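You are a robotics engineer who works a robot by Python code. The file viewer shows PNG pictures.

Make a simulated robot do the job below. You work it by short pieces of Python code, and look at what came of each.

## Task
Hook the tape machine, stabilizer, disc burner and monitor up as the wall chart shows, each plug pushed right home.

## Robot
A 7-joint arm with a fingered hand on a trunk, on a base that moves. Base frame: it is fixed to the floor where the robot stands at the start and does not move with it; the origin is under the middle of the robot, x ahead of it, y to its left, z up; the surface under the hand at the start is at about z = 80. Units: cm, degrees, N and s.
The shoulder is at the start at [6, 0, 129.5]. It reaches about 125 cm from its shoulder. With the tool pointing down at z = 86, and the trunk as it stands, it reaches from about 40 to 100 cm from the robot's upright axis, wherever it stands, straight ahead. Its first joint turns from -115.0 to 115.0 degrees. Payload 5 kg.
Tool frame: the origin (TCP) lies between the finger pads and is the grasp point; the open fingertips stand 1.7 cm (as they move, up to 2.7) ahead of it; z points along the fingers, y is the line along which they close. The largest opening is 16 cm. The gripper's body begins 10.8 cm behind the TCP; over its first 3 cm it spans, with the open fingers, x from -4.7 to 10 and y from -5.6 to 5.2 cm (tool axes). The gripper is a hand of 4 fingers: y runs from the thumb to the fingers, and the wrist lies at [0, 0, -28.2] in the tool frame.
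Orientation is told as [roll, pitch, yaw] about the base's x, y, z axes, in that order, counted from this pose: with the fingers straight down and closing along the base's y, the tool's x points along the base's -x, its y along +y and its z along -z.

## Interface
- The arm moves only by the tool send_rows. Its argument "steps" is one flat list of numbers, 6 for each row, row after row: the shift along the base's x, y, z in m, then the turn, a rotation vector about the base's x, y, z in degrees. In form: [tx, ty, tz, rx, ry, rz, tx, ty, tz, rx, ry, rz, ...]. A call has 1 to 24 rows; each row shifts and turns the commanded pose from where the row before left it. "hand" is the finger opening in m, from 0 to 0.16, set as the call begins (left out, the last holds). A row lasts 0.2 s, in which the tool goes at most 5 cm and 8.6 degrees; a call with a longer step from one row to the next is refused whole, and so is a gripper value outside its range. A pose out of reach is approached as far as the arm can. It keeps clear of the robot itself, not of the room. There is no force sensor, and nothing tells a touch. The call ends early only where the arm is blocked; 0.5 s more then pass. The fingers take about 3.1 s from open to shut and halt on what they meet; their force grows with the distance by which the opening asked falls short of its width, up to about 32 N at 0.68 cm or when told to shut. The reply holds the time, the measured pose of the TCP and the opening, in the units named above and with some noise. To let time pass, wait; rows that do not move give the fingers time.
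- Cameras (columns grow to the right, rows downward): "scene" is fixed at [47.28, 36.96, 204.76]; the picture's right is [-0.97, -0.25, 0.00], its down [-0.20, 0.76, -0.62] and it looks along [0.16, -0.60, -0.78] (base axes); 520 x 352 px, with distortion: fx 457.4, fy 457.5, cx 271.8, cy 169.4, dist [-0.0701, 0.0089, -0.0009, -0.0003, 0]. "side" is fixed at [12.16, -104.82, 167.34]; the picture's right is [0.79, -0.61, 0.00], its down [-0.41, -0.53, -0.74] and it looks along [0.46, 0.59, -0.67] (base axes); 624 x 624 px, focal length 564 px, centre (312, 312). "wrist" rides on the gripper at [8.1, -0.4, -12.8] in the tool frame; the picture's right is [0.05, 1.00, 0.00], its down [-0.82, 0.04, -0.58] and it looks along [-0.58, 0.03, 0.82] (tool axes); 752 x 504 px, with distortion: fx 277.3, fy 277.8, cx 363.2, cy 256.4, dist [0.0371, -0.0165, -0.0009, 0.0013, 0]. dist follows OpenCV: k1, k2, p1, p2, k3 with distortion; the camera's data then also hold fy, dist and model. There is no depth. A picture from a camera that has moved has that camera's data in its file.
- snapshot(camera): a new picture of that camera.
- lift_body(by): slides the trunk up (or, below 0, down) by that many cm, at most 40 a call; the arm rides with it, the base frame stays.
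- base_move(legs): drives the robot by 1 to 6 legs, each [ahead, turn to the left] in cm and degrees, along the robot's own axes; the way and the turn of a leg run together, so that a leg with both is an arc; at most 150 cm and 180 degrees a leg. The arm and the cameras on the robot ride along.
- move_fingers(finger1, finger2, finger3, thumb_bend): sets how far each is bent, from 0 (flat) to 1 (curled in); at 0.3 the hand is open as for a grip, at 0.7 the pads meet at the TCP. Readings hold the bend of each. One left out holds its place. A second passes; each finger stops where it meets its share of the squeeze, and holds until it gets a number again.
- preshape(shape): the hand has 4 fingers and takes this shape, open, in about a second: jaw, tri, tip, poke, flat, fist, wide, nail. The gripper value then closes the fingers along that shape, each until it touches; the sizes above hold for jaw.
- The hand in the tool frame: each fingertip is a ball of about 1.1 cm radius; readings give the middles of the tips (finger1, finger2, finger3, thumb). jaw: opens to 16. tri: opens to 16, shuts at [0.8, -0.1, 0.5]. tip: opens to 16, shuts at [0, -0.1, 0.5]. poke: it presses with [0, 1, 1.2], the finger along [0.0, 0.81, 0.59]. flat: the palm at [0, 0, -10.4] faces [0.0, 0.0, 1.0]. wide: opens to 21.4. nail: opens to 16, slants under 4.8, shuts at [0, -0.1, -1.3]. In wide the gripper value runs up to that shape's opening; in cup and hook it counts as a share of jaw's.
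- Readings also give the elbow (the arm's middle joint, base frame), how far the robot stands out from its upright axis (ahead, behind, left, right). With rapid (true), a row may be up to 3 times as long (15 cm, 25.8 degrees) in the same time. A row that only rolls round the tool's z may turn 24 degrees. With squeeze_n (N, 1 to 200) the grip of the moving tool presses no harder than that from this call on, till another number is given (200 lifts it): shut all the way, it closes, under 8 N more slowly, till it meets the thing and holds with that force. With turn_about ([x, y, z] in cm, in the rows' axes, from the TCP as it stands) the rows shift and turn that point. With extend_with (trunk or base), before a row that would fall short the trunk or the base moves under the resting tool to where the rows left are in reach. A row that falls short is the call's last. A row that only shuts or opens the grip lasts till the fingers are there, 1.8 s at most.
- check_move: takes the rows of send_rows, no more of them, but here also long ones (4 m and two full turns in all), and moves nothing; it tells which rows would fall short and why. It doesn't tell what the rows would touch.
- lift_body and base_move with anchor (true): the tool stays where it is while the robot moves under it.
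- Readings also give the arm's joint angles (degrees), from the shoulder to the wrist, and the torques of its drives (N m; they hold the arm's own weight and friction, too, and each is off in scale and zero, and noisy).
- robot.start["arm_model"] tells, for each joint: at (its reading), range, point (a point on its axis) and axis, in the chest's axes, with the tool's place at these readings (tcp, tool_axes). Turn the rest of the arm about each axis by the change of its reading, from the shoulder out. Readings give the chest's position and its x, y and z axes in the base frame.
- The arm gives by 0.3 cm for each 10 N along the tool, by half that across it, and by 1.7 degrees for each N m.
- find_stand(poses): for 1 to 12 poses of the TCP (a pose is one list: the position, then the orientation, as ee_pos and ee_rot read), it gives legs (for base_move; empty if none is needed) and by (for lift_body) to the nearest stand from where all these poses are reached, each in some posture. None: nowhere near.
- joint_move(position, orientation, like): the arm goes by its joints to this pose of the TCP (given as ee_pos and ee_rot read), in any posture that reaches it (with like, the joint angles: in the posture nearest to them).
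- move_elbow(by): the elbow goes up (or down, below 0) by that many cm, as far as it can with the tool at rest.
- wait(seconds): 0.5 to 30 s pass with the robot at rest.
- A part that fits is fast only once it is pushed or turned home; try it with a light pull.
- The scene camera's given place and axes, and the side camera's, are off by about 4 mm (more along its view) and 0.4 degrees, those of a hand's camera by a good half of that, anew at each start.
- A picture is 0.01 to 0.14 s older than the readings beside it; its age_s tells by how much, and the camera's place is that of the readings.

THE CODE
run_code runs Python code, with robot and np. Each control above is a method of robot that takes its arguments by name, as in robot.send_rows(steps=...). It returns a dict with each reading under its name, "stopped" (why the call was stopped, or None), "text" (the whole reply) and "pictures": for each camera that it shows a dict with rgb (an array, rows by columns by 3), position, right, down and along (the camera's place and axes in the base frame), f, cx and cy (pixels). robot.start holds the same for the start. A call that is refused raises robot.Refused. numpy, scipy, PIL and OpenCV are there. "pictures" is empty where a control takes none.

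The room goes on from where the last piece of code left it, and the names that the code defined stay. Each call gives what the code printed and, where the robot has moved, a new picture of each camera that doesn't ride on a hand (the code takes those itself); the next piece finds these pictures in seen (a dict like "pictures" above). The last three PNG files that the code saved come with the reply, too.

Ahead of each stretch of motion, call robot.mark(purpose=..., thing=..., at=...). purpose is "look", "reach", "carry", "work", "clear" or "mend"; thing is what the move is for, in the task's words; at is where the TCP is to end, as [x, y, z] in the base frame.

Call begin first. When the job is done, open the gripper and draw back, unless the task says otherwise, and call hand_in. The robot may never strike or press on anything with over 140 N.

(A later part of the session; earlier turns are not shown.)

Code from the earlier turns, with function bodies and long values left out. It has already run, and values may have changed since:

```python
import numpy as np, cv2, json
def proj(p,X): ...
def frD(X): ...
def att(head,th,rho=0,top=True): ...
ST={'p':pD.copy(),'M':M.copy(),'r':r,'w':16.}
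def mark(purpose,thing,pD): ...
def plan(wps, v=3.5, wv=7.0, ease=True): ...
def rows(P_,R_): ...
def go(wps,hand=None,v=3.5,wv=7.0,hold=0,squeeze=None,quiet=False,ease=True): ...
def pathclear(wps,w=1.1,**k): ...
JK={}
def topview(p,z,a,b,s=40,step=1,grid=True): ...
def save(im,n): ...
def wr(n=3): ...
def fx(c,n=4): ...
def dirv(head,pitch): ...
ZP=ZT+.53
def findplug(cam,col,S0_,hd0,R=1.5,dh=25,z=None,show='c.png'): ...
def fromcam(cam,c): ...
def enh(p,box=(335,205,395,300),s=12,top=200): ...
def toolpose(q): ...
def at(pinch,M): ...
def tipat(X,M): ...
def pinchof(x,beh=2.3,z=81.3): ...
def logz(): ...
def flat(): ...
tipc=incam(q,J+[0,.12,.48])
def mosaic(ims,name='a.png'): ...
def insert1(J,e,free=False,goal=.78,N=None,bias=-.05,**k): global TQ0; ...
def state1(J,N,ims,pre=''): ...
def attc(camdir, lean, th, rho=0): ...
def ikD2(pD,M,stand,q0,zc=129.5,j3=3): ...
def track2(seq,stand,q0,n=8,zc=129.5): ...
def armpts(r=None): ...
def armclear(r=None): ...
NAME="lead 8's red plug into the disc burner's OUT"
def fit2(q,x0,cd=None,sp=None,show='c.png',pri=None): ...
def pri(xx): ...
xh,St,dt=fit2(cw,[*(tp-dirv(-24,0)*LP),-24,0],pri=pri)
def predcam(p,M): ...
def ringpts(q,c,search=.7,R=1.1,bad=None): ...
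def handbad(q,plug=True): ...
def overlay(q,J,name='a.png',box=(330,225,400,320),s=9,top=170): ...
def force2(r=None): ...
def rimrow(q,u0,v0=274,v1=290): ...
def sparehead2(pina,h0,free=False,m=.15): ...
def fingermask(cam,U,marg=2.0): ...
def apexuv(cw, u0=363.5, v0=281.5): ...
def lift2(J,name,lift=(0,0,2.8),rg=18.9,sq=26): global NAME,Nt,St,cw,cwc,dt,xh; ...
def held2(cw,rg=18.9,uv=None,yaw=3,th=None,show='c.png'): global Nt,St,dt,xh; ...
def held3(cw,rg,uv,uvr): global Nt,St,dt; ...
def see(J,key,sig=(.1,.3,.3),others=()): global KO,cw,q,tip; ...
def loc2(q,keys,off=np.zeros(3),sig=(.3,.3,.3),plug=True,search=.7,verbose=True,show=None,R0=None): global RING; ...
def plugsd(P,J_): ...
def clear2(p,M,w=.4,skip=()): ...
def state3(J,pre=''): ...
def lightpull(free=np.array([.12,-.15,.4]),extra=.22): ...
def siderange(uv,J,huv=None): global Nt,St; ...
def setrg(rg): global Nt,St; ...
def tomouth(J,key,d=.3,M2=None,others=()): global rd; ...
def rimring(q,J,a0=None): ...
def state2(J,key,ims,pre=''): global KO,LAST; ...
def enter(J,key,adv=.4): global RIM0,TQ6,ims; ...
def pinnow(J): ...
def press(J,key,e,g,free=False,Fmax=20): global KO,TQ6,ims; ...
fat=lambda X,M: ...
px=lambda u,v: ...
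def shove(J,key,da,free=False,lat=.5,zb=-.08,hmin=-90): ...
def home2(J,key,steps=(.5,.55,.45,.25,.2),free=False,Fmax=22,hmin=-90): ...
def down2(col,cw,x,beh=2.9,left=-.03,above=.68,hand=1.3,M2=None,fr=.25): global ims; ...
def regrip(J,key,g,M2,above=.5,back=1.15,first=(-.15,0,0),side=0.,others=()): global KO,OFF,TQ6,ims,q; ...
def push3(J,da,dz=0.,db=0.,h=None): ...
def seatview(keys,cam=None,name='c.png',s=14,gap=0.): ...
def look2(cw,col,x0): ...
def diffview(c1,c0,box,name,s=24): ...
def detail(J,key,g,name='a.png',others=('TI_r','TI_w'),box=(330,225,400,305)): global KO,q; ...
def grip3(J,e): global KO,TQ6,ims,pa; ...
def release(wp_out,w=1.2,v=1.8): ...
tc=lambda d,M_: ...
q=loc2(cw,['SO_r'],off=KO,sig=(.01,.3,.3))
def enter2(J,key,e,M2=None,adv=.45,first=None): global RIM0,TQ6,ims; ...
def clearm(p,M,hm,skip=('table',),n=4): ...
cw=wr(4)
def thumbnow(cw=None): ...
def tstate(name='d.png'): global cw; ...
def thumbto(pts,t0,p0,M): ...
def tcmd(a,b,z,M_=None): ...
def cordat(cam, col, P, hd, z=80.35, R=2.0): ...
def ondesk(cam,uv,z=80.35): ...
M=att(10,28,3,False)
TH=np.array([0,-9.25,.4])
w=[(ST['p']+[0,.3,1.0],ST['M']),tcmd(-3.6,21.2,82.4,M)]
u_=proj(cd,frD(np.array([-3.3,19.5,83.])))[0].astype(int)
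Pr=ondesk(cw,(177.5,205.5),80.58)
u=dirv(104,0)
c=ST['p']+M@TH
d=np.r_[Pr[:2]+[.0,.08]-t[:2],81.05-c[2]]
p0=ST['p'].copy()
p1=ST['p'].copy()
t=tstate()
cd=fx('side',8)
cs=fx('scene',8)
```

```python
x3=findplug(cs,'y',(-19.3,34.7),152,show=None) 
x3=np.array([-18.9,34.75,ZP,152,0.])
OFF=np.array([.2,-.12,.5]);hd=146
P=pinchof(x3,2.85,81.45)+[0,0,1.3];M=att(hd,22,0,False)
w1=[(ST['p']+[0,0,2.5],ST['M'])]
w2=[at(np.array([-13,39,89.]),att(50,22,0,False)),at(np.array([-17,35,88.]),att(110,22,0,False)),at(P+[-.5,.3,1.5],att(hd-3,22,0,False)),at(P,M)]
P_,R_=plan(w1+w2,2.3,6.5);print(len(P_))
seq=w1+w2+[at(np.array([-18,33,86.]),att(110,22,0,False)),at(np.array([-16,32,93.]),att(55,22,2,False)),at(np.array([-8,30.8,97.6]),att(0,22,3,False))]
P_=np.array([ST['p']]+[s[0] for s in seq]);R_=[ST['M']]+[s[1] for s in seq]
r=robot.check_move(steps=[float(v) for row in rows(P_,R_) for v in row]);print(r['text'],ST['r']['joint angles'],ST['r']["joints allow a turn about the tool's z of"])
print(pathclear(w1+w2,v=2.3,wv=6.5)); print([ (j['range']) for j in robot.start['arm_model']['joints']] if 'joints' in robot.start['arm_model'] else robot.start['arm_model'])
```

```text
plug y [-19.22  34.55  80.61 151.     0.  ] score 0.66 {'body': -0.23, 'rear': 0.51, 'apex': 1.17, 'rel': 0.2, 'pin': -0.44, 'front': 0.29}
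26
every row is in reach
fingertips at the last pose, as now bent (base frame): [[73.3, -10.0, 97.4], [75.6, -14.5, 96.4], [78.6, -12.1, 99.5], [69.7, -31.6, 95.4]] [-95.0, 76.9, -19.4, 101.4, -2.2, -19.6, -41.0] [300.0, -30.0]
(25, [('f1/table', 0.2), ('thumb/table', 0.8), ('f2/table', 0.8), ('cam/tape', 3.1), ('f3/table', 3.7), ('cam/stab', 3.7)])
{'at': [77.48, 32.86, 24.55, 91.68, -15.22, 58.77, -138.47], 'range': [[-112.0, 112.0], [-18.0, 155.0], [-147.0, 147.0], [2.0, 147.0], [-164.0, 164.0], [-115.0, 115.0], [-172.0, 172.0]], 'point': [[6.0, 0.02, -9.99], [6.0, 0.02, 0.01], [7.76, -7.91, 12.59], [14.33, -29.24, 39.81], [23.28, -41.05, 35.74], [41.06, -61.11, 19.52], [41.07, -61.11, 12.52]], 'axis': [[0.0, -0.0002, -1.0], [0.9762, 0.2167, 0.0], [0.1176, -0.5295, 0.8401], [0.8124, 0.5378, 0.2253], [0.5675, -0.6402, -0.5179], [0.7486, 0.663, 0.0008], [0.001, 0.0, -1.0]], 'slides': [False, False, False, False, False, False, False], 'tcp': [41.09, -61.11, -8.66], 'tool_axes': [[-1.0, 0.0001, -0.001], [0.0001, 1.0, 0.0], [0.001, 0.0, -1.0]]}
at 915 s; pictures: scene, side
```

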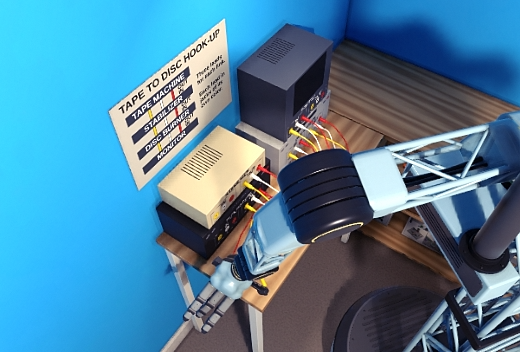

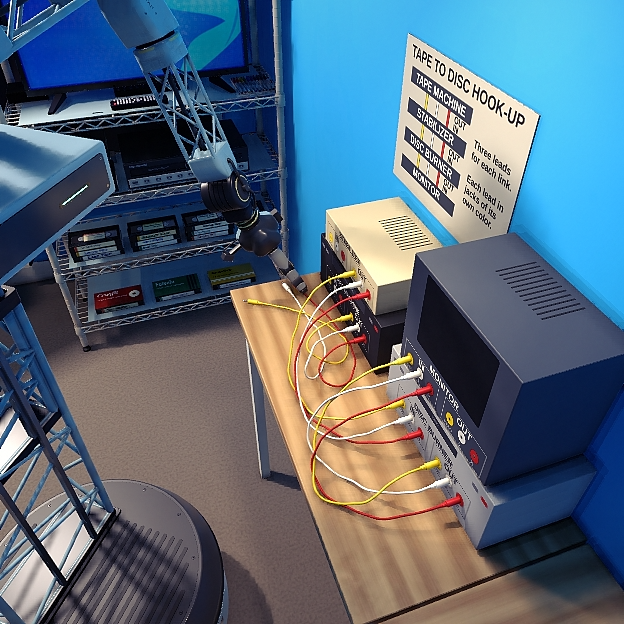

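```python
mark('clear',"lead 1's red plug",w1[-1][0]);go(w1,v=1.3,quiet=True,ease=False)
mark('reach',"lead 3's yellow plug",w2[-1][0]);go(w2,hand=1.35,v=2.3,wv=6.5,quiet=True);logz();armclear();print(ST['r']['joint angles'])
cw=wr(3);x=look2(cw,'y',x3);save(enh(cw,(230,120,500,330),3,200),'d.png')
```

```text
err [ 0.23 -0.09  0.47] rot [-0.06  0.4  -0.08] tq [-47.29  -2.44   0.22  -0.79] z f/t 82.66 82.86 tips [ 0.01  1.73 -1.18] [-0.06 -1.97 -1.39] w 1.41
elbow [-27.61  36.19 148.97] wrist [ -7.91  27.67 107.65] j6 pt [ -7.92  27.51 107.66] j5 pt [-18.96  35.34 135.92] {'mon': 26.9, 'stab': 3.6, 'wall': 26.9}
[-81.9, 79.6, -25.2, 94.7, -105.1, -47.8, -90.4]
plug y [-19.29  34.61  80.61 147.65   0.  ] score 0.68 {'body': -0.16, 'rear': -0.21, 'apex': -0.81, 'rel': -0.4, 'pin': -0.25, 'front': 0.0}
   [-19.29  34.61  80.61 147.61   0.  ] 869
   [-19.27  34.6   80.61 147.84   0.  ] 855
   [-18.75  34.27  80.61 147.73   0.  ] 500
   [-19.31  34.61  80.61 147.82   0.  ] 871
[-19.3   34.61  80.61 147.7    0.  ] {'body': -0.13, 'rear': -0.19, 'apex': -0.73, 'rel': -0.35, 'pin': -0.23, 'front': 0.02} rel [ 3.   -0.38  2.2 ]
at 921 s; pictures: scene, side, c.png, d.png
```

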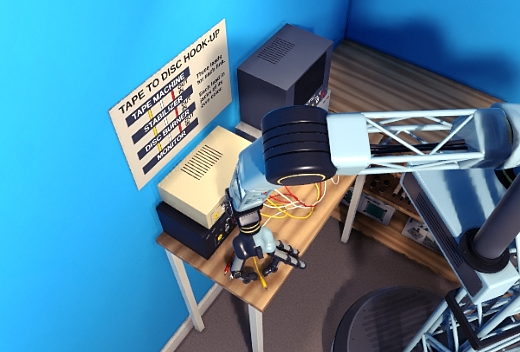

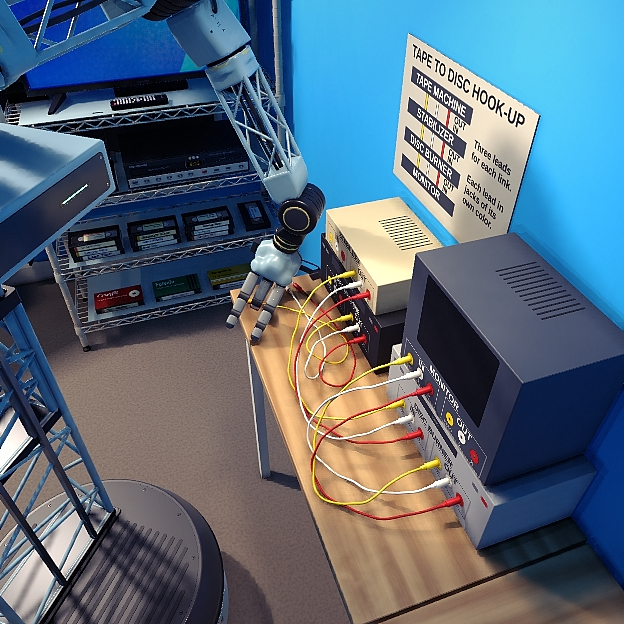

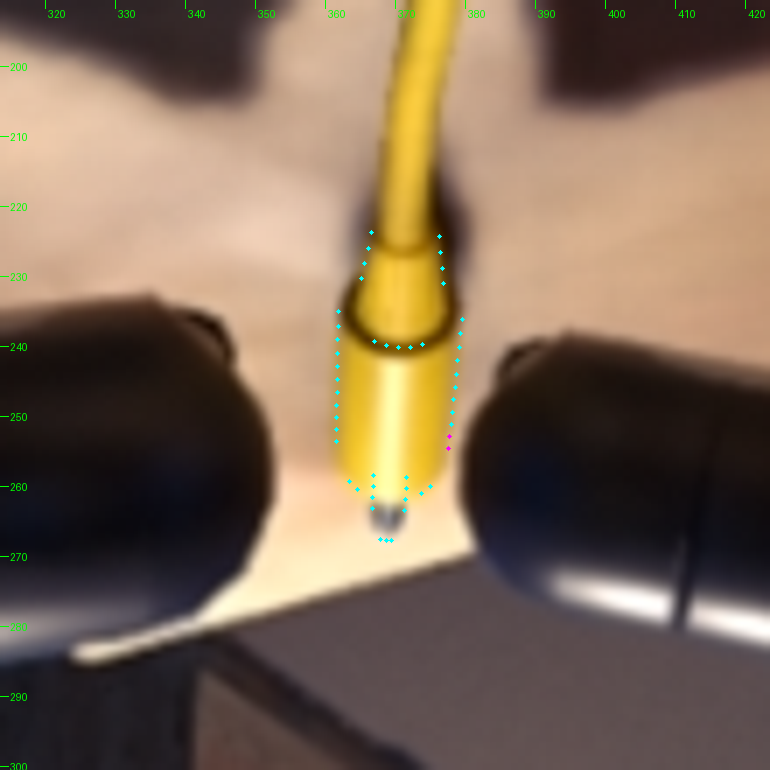

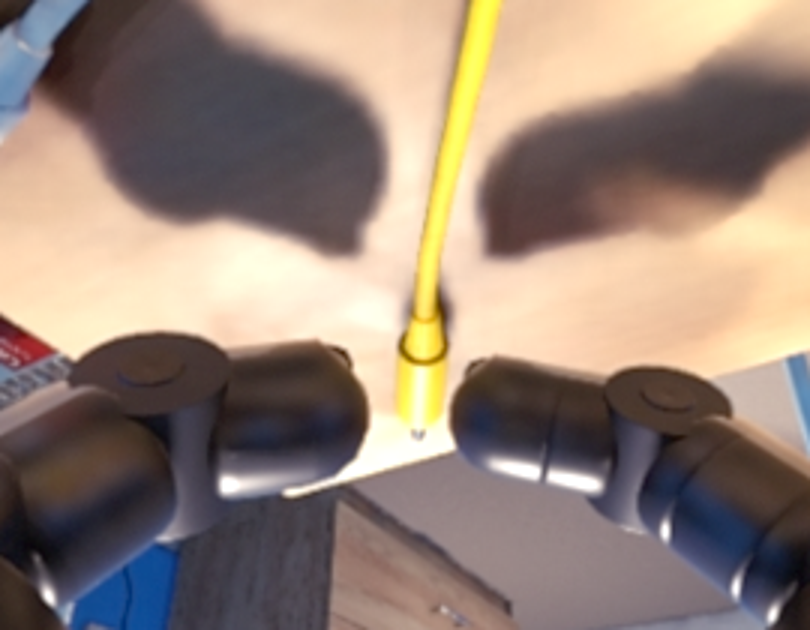

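```python
cw,x,ok=down2('y',cw,x,beh=2.86,above=.64,hand=1.35,M2=att(147,22,0,False));print(ok)
```

```text
err [ 0.17 -0.07  0.73] rot [-0.98  0.53 -0.44] tq [-43.66  -1.75  -0.13  -0.39] z f/t 81.39 81.54 tips [ 0.01  1.73 -1.18] [-0.06 -1.97 -1.39] w 1.41
[-19.12  34.5   80.61 148.27   0.  ] {'body': -0.17, 'rear': -0.16, 'apex': -0.7, 'rel': 0.39, 'pin': -0.21, 'front': 0.03} rel [ 2.66 -0.1   0.74] rim px [365.89 258.56]
True
at 923 s; pictures: scene, side, c.png, d.png
```

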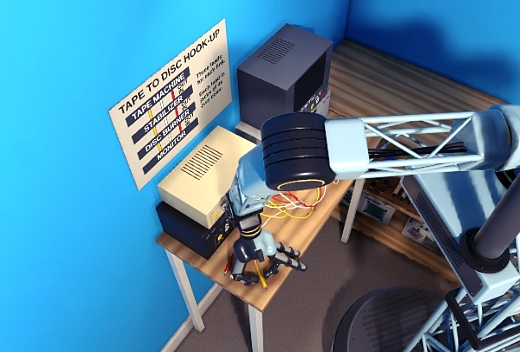

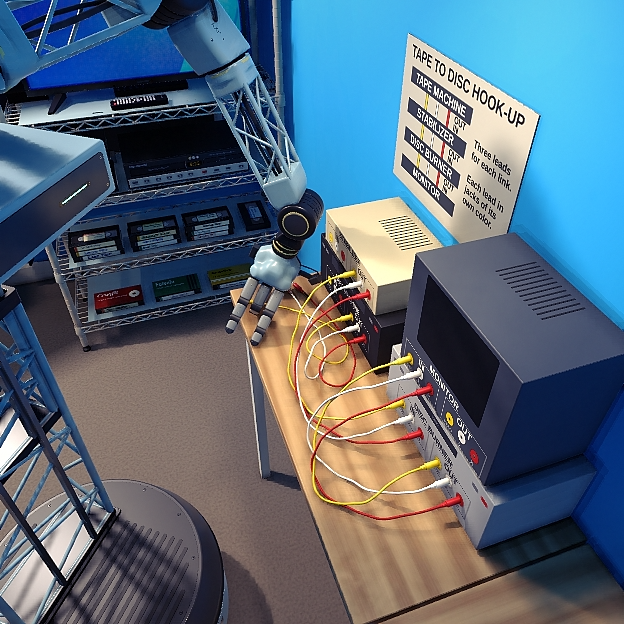

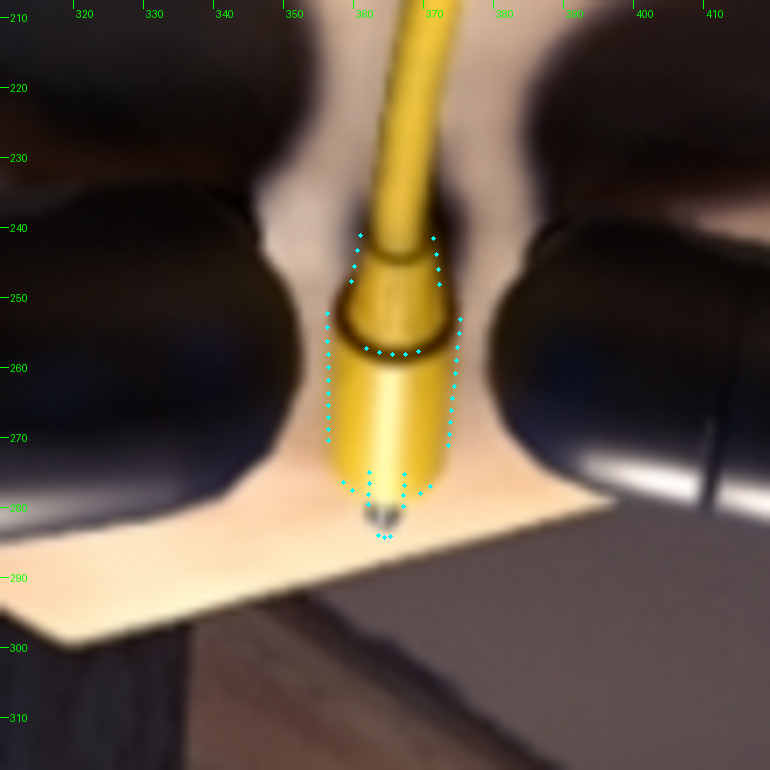

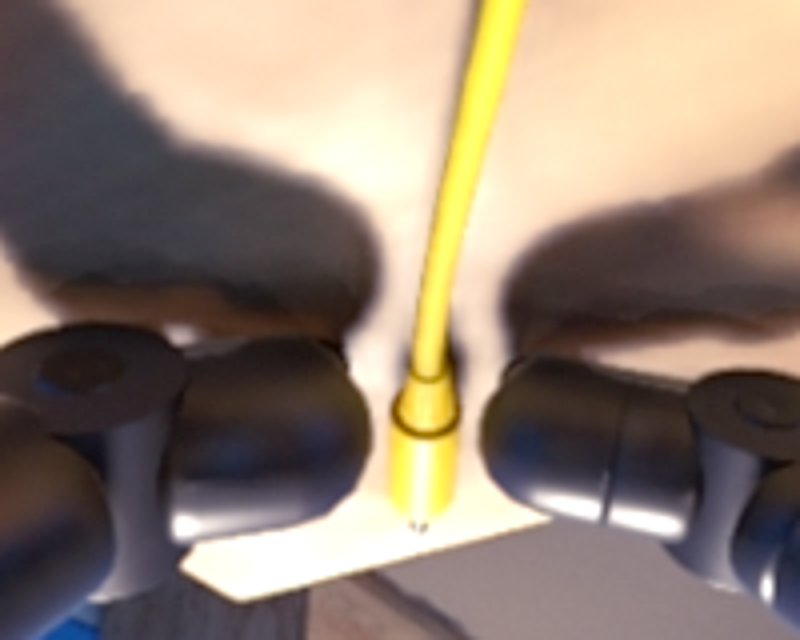

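```python
J=JK['SI_y'];lift2(J,"lead 3's yellow plug into the stabilizer's IN jack",(0,-.3,2.8),18.9)
```

```text
err [ 0.15 -0.16  0.56] rot [-1.22  0.68 -0.43] tq [-45.34  -2.51   0.72  -0.38] z f/t 81.27 81.24 tips [ 0.    1.05 -1.23] [ 0.   -1.45 -1.27] w 0.21
bend [0.04, 0.74, 0.02, 0.85]
err [ 0.36 -0.16  0.63] rot [-0.18  0.24 -0.38] tq [-47.56  -2.29   0.07  -0.88] z f/t 84.07 84.14 tips [ 0.02  1.17 -1.19] [ 0.   -1.45 -1.27] w 12.42
pin centre [361.9 279.1] contrast 93
held [-19.06  34.54  83.11 147.28  -3.37] sd [0.02 0.02 0.02 0.35 0.62] {'rear': 0.33, 'apex': -0.27, 'rel': -0.0, 'pin': -0.21, 'front': 1.04} 
 St [-2.39 -0.09  0.78] dt [-0.9   0.01  0.43] behind 3.03 above 0.78 theq 25.6 yaw 0.8
tip range 18.91 [[361.82 280.07]]
at 928 s; pictures: scene, side, d.png, c.png
```

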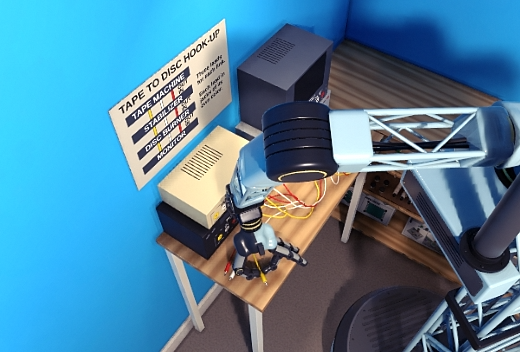

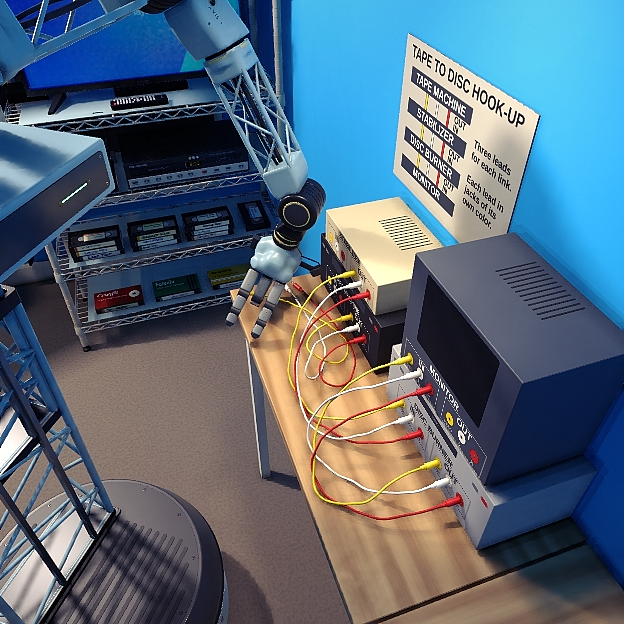

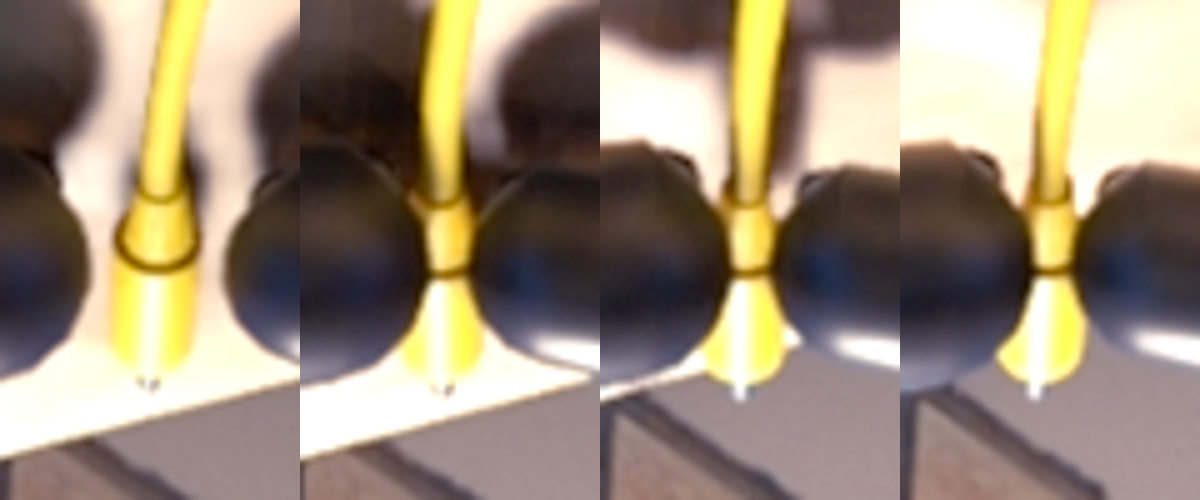

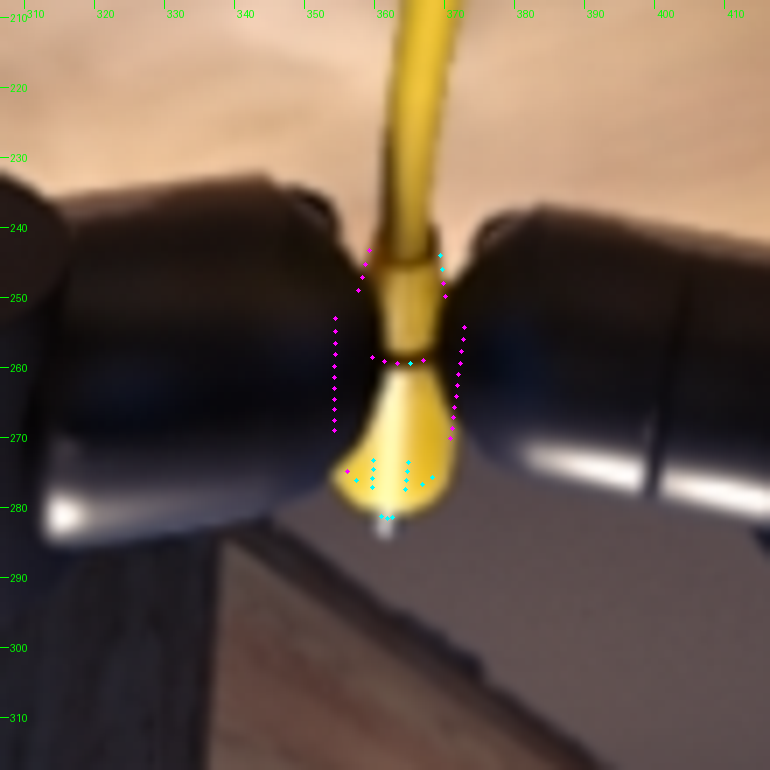

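```python
held3(cw,19.0,(362.0,282.0),(364.5,241.7))
OFF=np.array([-.25,-.22,.3]);Mg=att(0,22,2,False)
w=[at(np.array([-17,31.5,87.]),att(112,22,0,False)),at(np.array([-15.5,30.5,92.]),att(62,22,1,False)),at(np.array([-11.5,30.3,96.8]),att(16,22,2,False)),tipat(J+[-3.0,0,.15],Mg)]
print(pathclear(w,w=.4,v=2,wv=5))
mark('carry',NAME,w[-1][0]);go(w[:2],v=1.6,wv=5.5,quiet=True,ease=True);logz();armclear()
cw=wr(3);cd=fx('side',8)
save(enh(cw,(335,215,395,300),8,190),'a.png');save(enh(cd,(225,235,400,430),5,240),'b.png')
```

```text
tip range 19.00 [[361.93 283.09]]
behind 3.16 above 0.90 side 0.02 theq 22.2 yaw 0.9
(32, [('f1/table', 1.2), ('thumb/table', 2.3), ('f2/table', 2.3), ('cam/tape', 3.6), ('cam/stab', 3.7), ('cam/SO_y', 4.9)])
err [ 0.09 -0.22  0.3 ] rot [ 0.19  0.13 -0.2 ] tq [-42.31  -1.21   0.22  -0.69] z f/t 91.96 91.99 tips [ 0.02  1.17 -1.19] [ 0.   -1.45 -1.27] w 12.41
elbow [-27.73  31.24 161.66] wrist [-19.64  21.39 116.96] j6 pt [-19.55  21.42 117.11] j5 pt [-22.45  29.72 147.18] {'mon': 26.3, 'stab': 14.7, 'wall': 37.9}
at 932 s; pictures: scene, side, a.png, b.png
```

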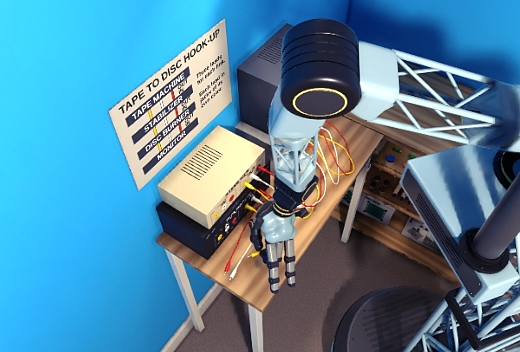

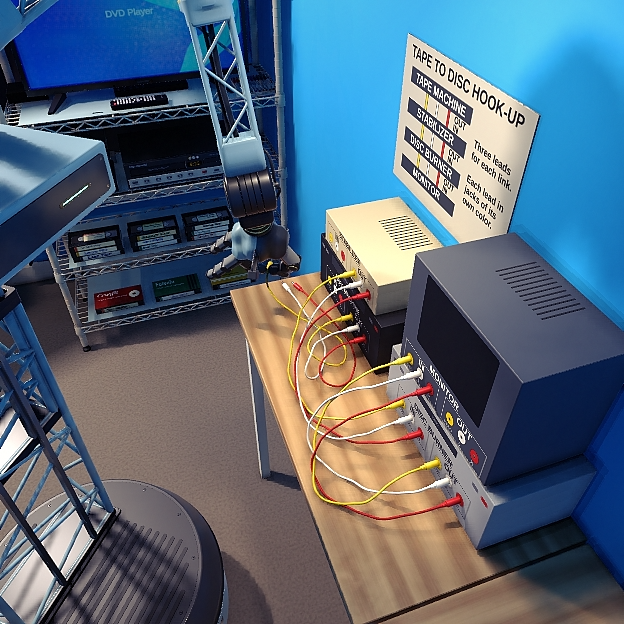

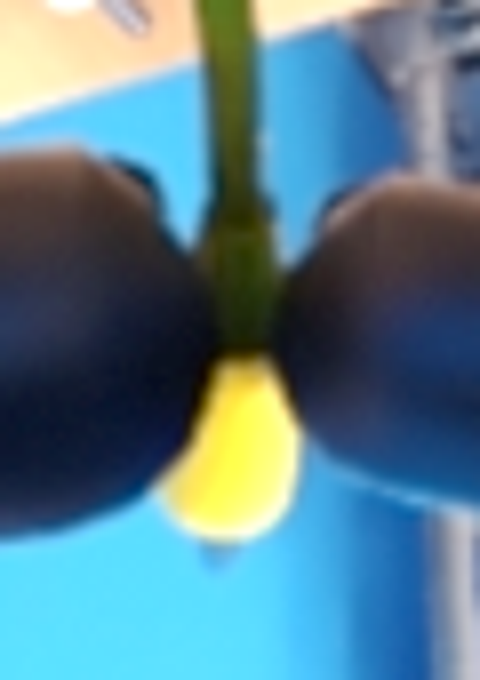

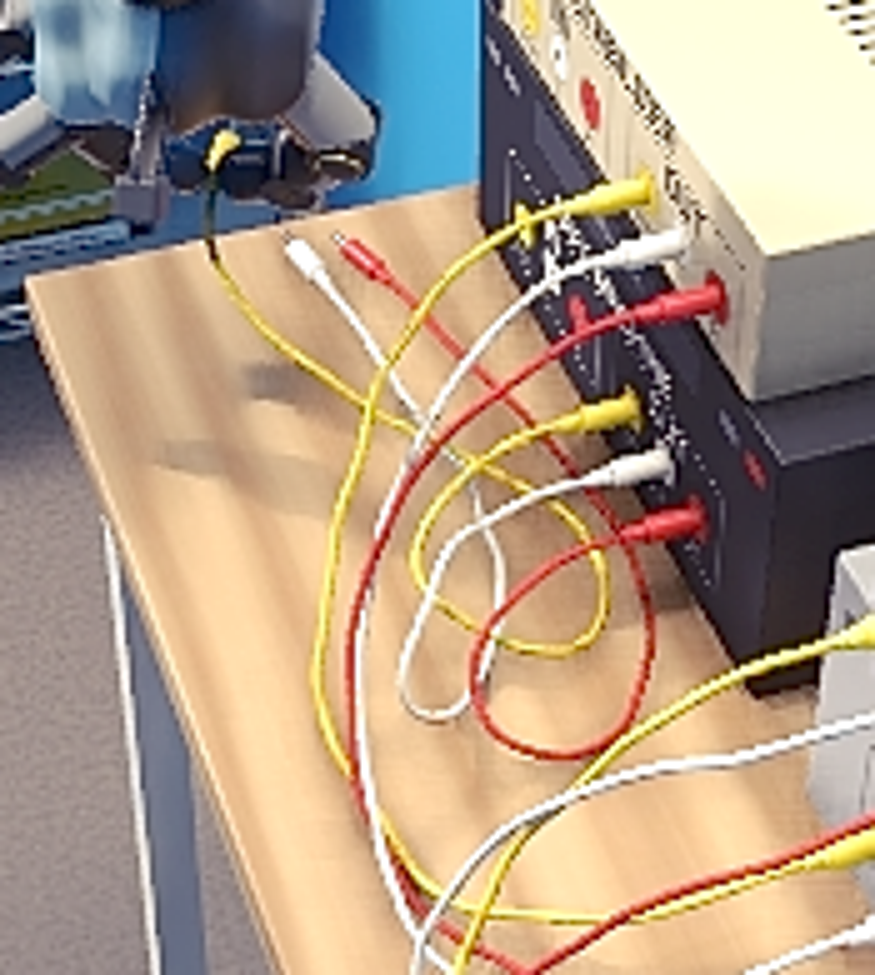

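```python
cd0=cd
go(w[2:],v=1.5,wv=5.5,quiet=True);logz();print(ST['r']['joint angles'])
KO=np.array([-.3,-.12,-.18])
see(J,'SI_y',sig=(.3,.3,.3),others=('SI_w','TI_r','TI_w'))
save(enh(cw,(335,215,395,300),10,230),'c.png')
u=proj(cd0,frD(J))[0];print(u);u=u.astype(int);diffview(fx('side',16),cd0,(u[0]-26,u[1]-6,u[0]+6,u[1]+10),'b.png')
```

```text
err [0.14 0.02 0.65] rot [0.04 0.19 0.13] tq [-43.32  -3.91   0.42  -0.69] z f/t 98.1 98.09 tips [ 0.02  1.17 -1.19] [ 0.   -1.45 -1.27] w 12.41
[-82.5, 57.7, -16.7, 116.0, -12.7, -11.7, -39.1]
rings [('SI_y', 63, 1.042, 106), ('TI_r', 72, 1.075, 148), ('TI_w', 72, 1.083, 331)] off [-0.32 -0.16 -0.21] rms 0.29
to hole [ 2.78 -0.09 -0.4 ]
side px per cm z [ 0.1 -3.8]
[330.58 236.86]
at 935 s; pictures: scene, side, a.png, c.png, b.png
```

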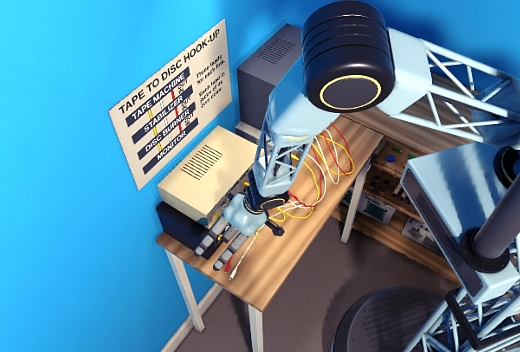

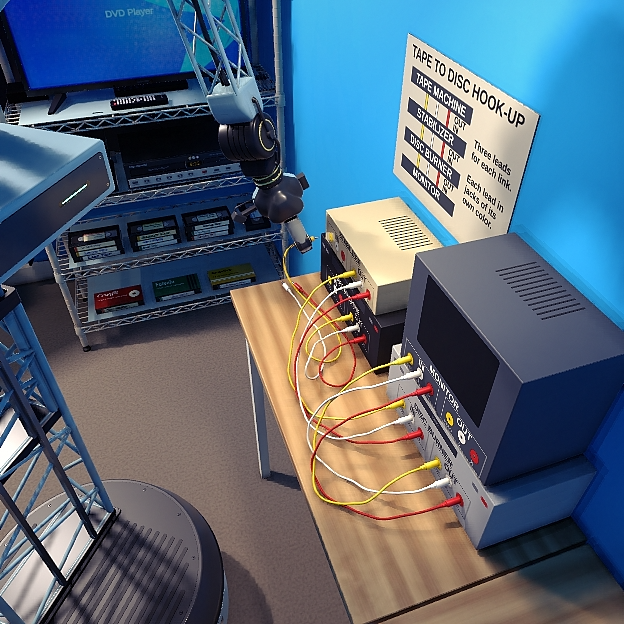

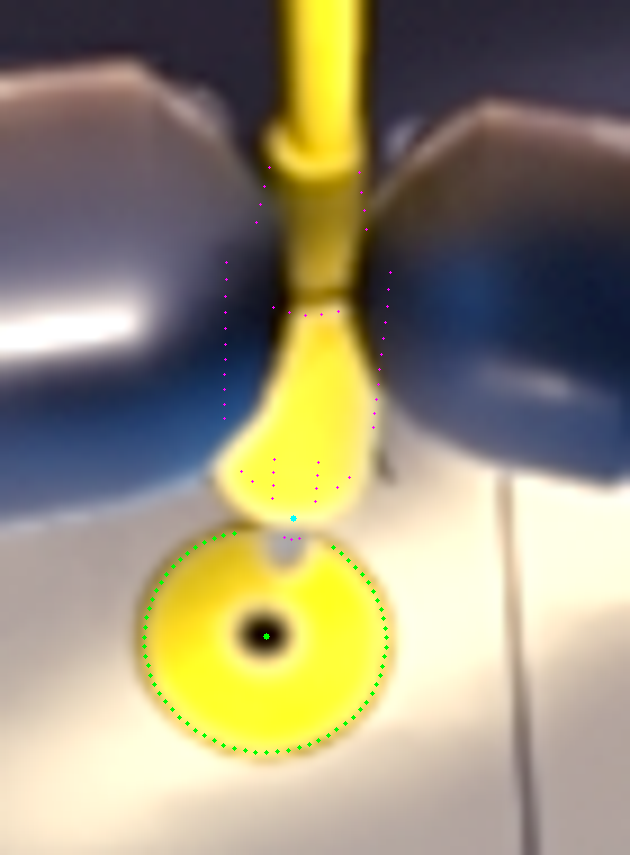

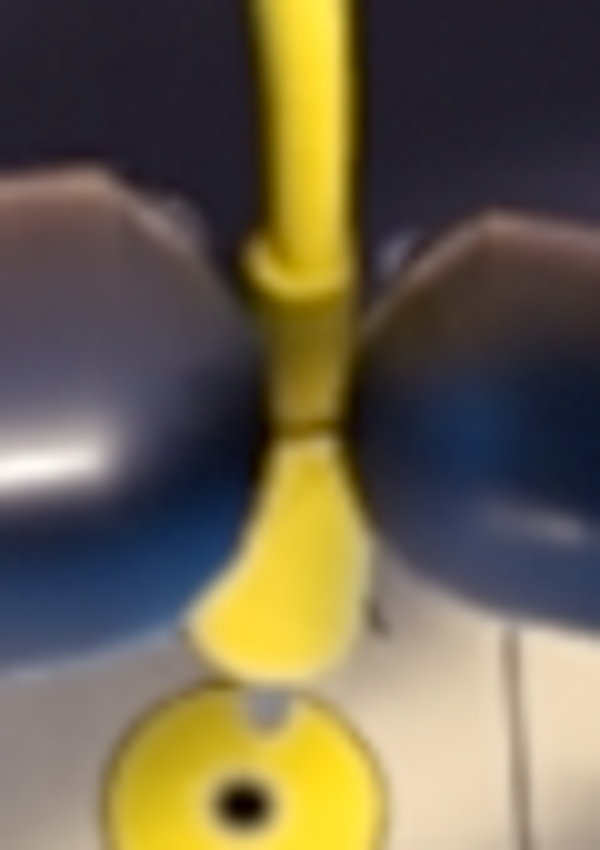

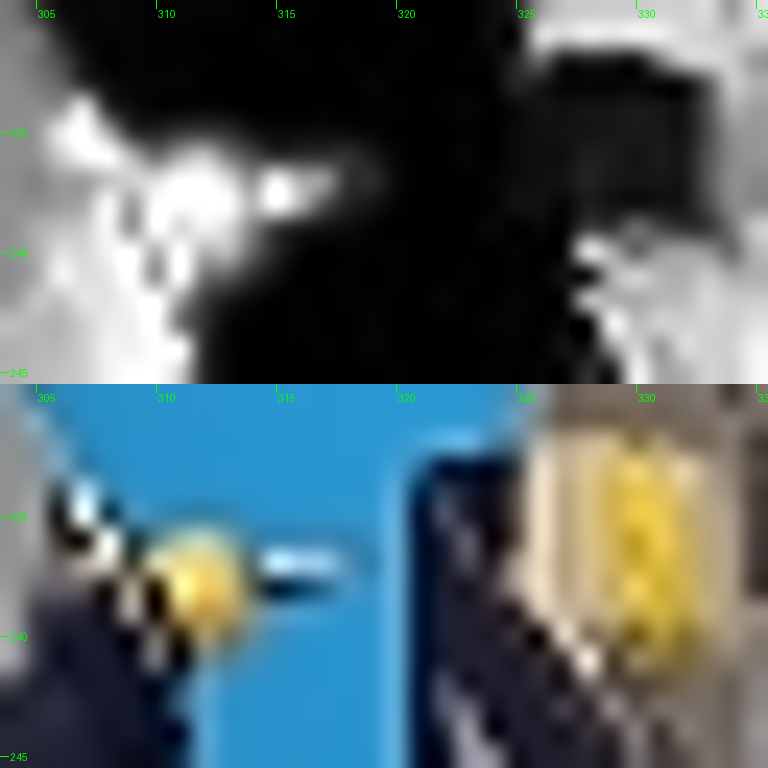

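```python
held3(cw,19.0,(361.2,285.6),(364.5,239.7))
rg=siderange((318.9,236.9),J,huv=(330.35,236.6));rg2=siderange((318.9,236.9),J)
held3(cw,(rg+rg2)/2-.1,(361.2,285.6),(364.5,239.7));see(J,'SI_y',sig=(.3,.3,.3),others=('TI_r','TI_w'))
```

```text
tip range 19.00 [[361.11 286.86]]
behind 3.18 above 1.11 side 0.02 theq 16.7 yaw 0.3
range 19.01 miss 0.54 px
range 18.94 miss 0.34 px
tip range 18.87 [[361.11 286.86]]
behind 3.08 above 1.02 side 0.01 theq 17.1 yaw 0.3
rings [('SI_y', 61, 1.044, 112), ('TI_r', 72, 1.075, 147), ('TI_w', 72, 1.083, 332)] off [-0.32 -0.16 -0.21] rms 0.29
to hole [ 2.78 -0.03 -0.69]
side px per cm z [ 0.1 -3.8]
at 935 s; pictures: a.png, b.png
```

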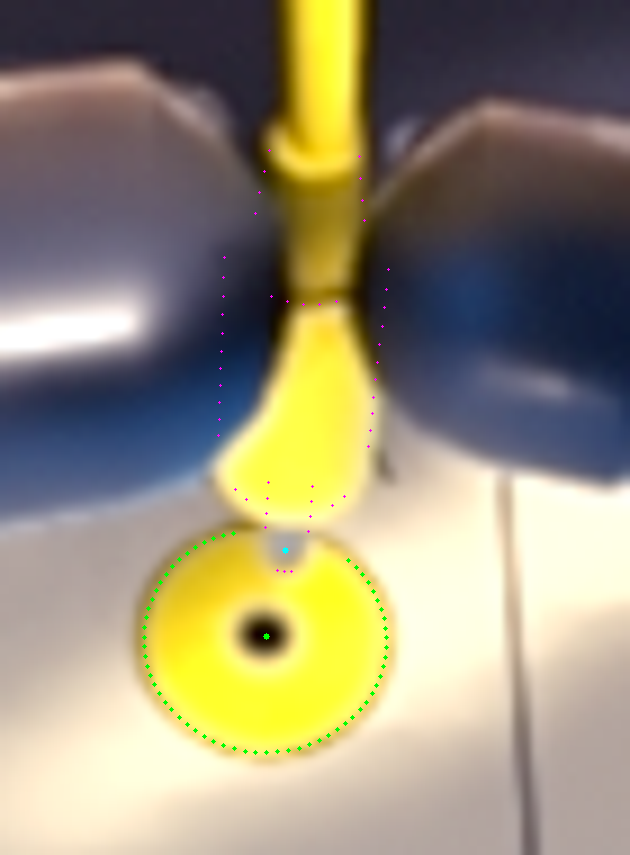

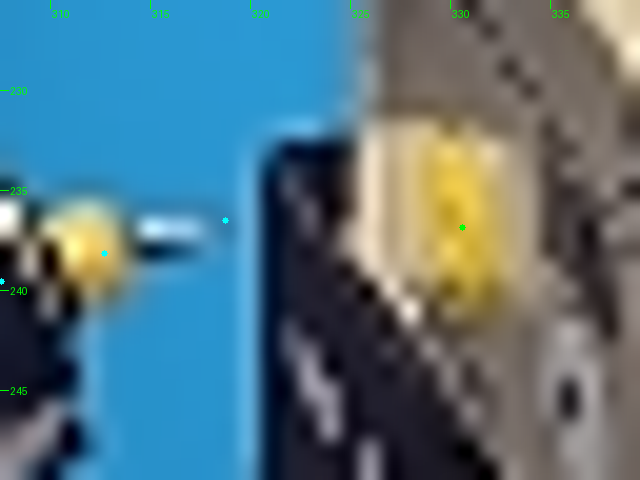

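```python
tomouth(J,'SI_y',M2=att(0,19,2,False),d=.45,others=('TI_r','TI_w'));print(clear2(*toolpose(q),skip=()));save(enh(cw,(345,270,380,300),24,200),'c.png');print(ST['r']['joint angles'])
```

```text
rings [('SI_y', 51, 1.107, 57), ('TI_r', 72, 1.076, 145), ('TI_w', 72, 1.083, 321)] off [-0.22 -0.08 -0.19] rms 0.38
to hole [ 0.41 -0.01 -0.16]
side px per cm z [ 0.1 -3.8]
[('thumb/stab', 3.7), ('f2/stab', 3.71), ('thumb/tape', 5.04), ('f2/tape', 5.08)]
[-76.4, 57.7, -12.3, 111.8, -16.2, -6.6, -39.9]
at 936 s; pictures: scene, side, a.png, b.png, c.png
```

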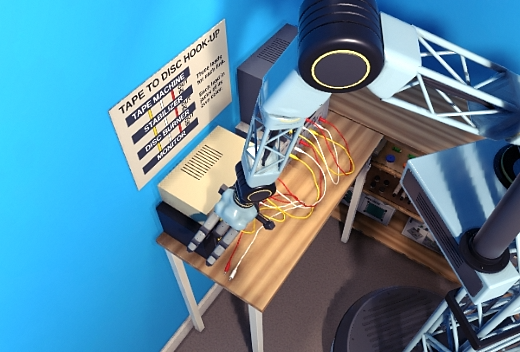

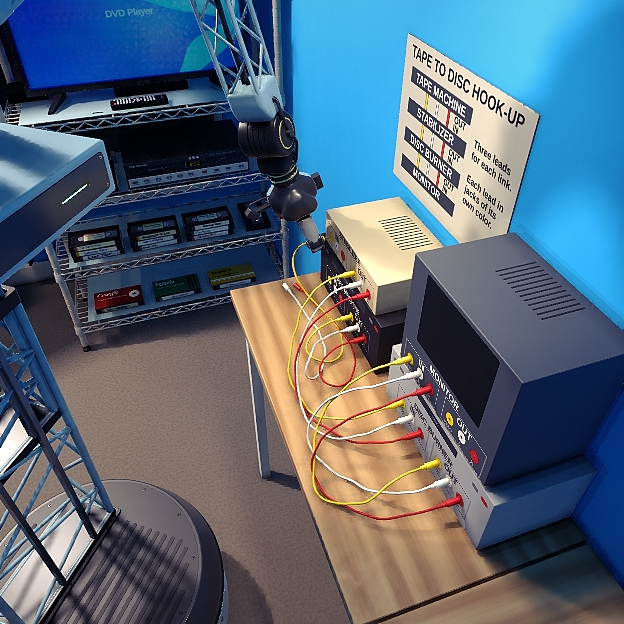

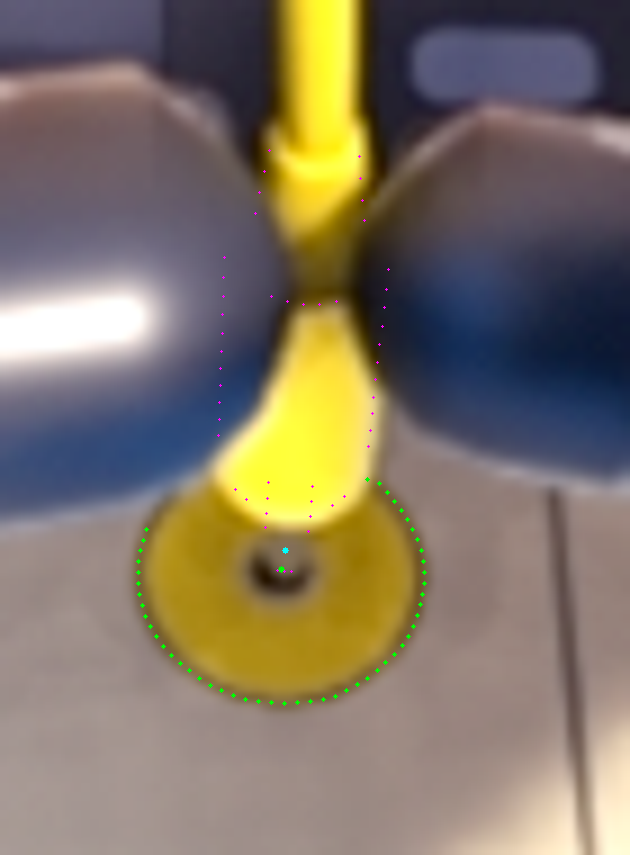

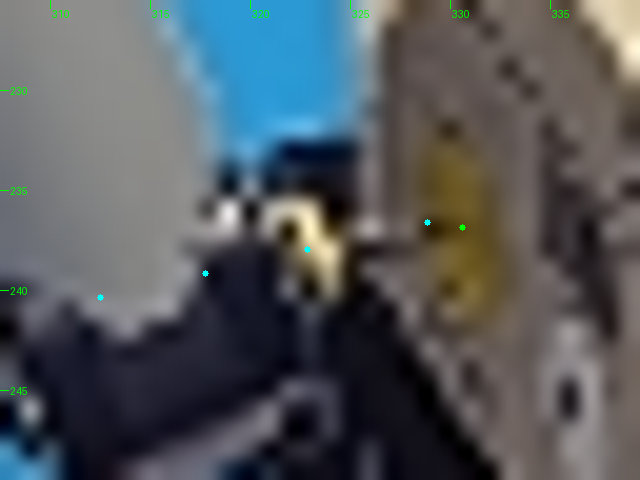

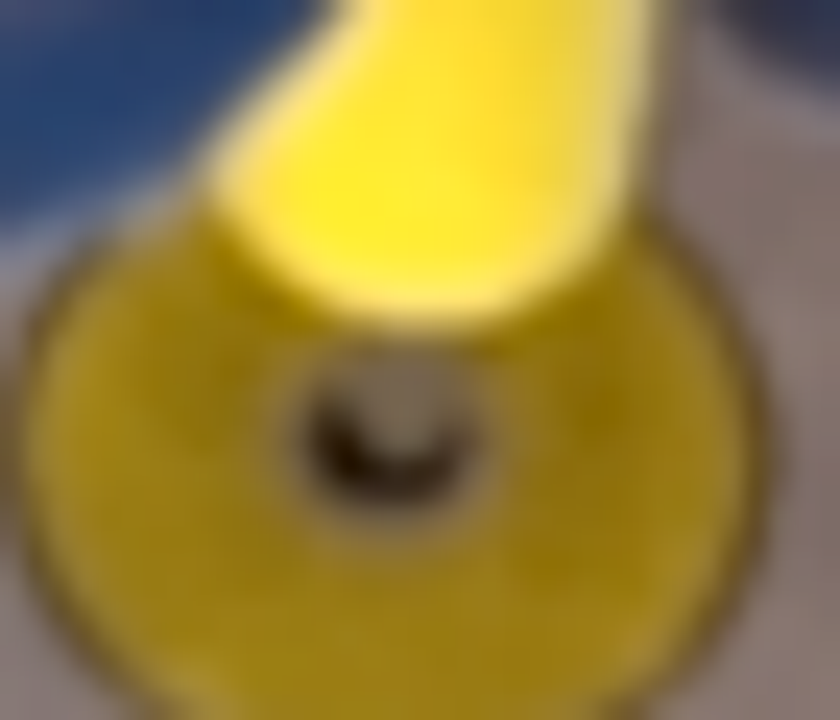

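```python
held3(cw,18.88,(361.1,286.2),(364.5,239.7))
pT,MT=toolpose(q);e=J-(fromcam(q,tipc)-MT@dt*.16);print(e)
r=enter2(J,'SI_y',e,first=np.array([-.2,0,.04]),adv=.5)
detail(J,'SI_y',.9,name='c.png')
```

```text
tip range 18.88 [[361.01 287.48]]
behind 3.10 above 1.04 side 0.01 theq 16.4 yaw 0.2
[ 0.55  0.   -0.19]
in F [ 3.3 -0.1  0.4] t7 -0.09 pinch [-3.94 -0.09  0.73] nail [-0.03 -0.31] sep 2.62 slip 0.8px gap vis 1.48 kin 0.79 (91 26) [40]
rings [('SI_y', 40, 1.108, 48), ('TI_r', 72, 1.072, 145), ('TI_w', 72, 1.08, 331)] off [-0.28 -0.12 -0.16] rms 0.33
pinch [-4.   -0.11  0.77] [-0.29 19.31  2.43]
at 938 s; pictures: scene, side, a.png, c.png, b.png
```

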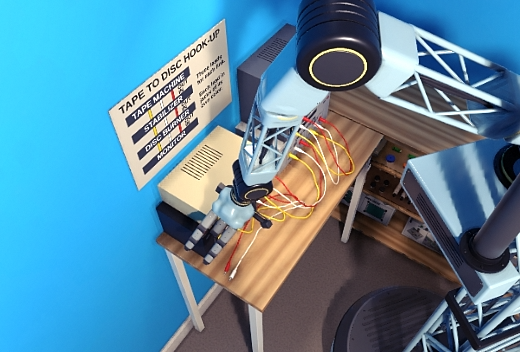

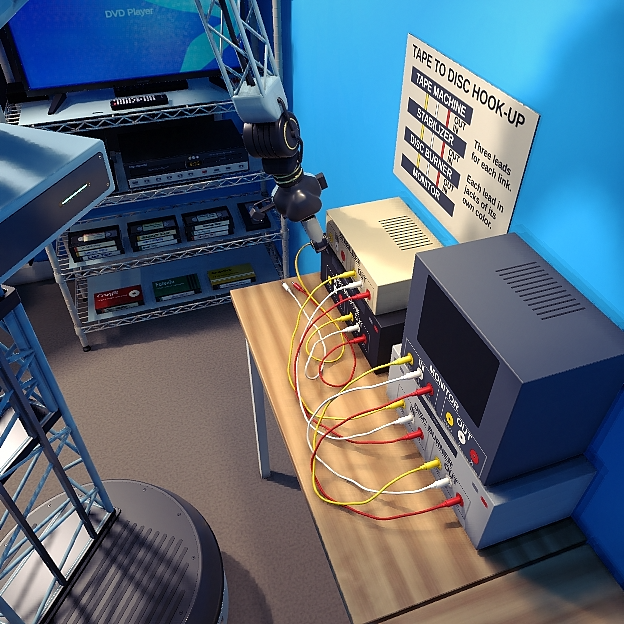

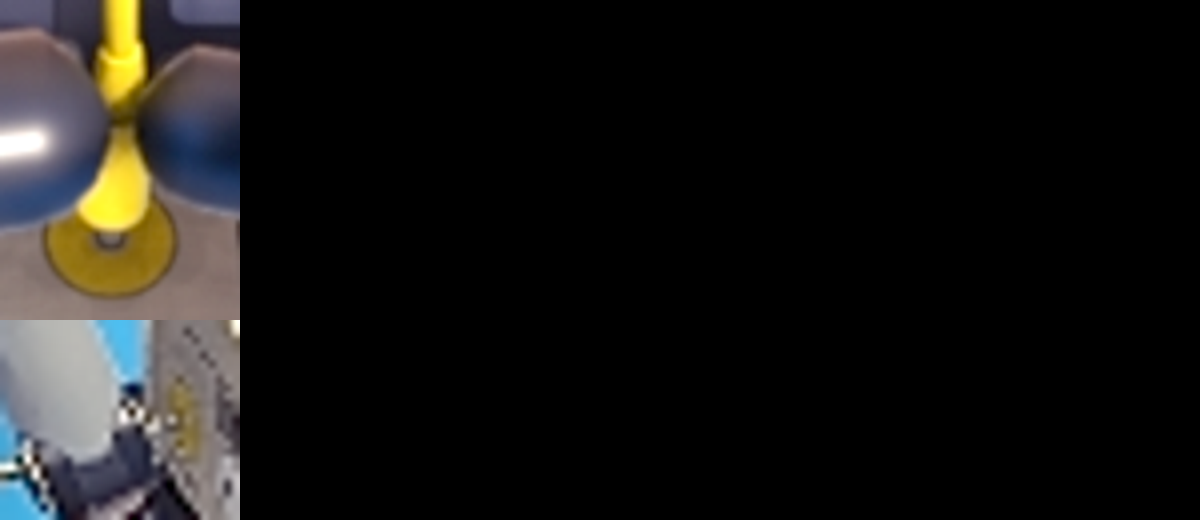

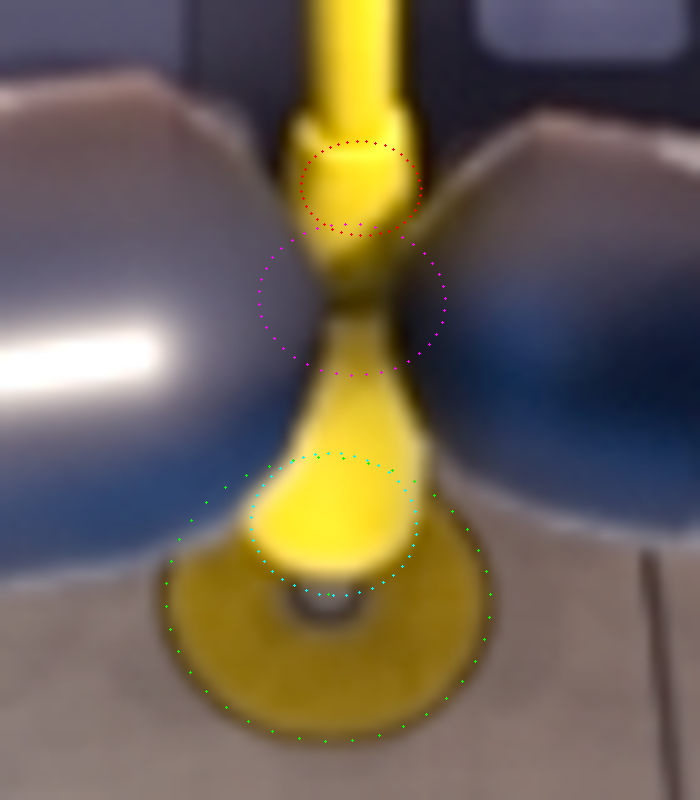

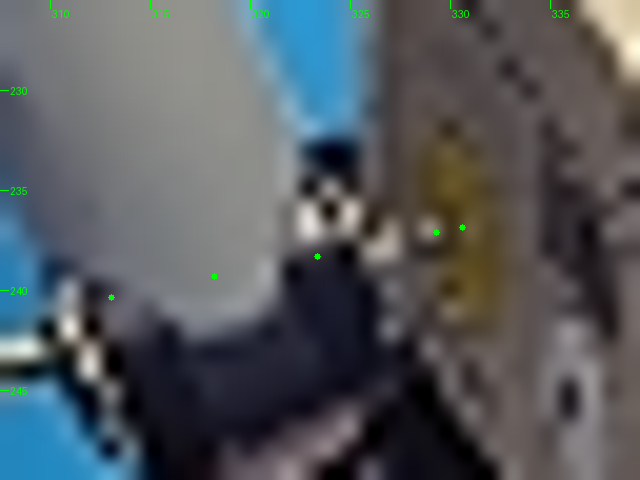

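```python
KO=q['off'].copy();M=ST['M'];ims=[]
go([(ST['p']+[.12,0,.22],M),(ST['p']+[.4,0,.33],M)],v=.2,quiet=True);r=state2(J,'SI_y',ims,'up')
ST['r']=robot.send_rows(steps=[0.]*6,hand=0.,squeeze_n=30);ST['w']=0;flat()
r=state2(J,'SI_y',ims,'resq');mosaic(ims);RIM0=rimring(LAST[0],J)[0];detail(J,'SI_y',.6,name='c.png')
```

```text
up F [3.5 0.5 1.1] t7 -0.10 pinch [-3.69 -0.17  1.04] nail [-0.11  0.01] sep 2.62 slip 3.5px gap vis 0.88 kin 0.55 (88 23) [23]
bend [0.07, 0.74, 0.0, 0.85]
resq F [4.1 0.8 0.7] t7 -0.02 pinch [-3.64 -0.17  1.05] nail [-0.11  0.02] sep 2.62 slip 3.8px gap vis 0.84 kin 0.50 (88 29) [24]
rings [('SI_y', 23, 1.109, 42), ('TI_r', 72, 1.076, 147), ('TI_w', 71, 1.08, 318)] off [-0.29 -0.16 -0.07] rms 0.29
pinch [-3.65 -0.19  1.1 ] [-0.31 19.22  2.46]
at 942 s; pictures: scene, side, a.png, c.png, b.png
```

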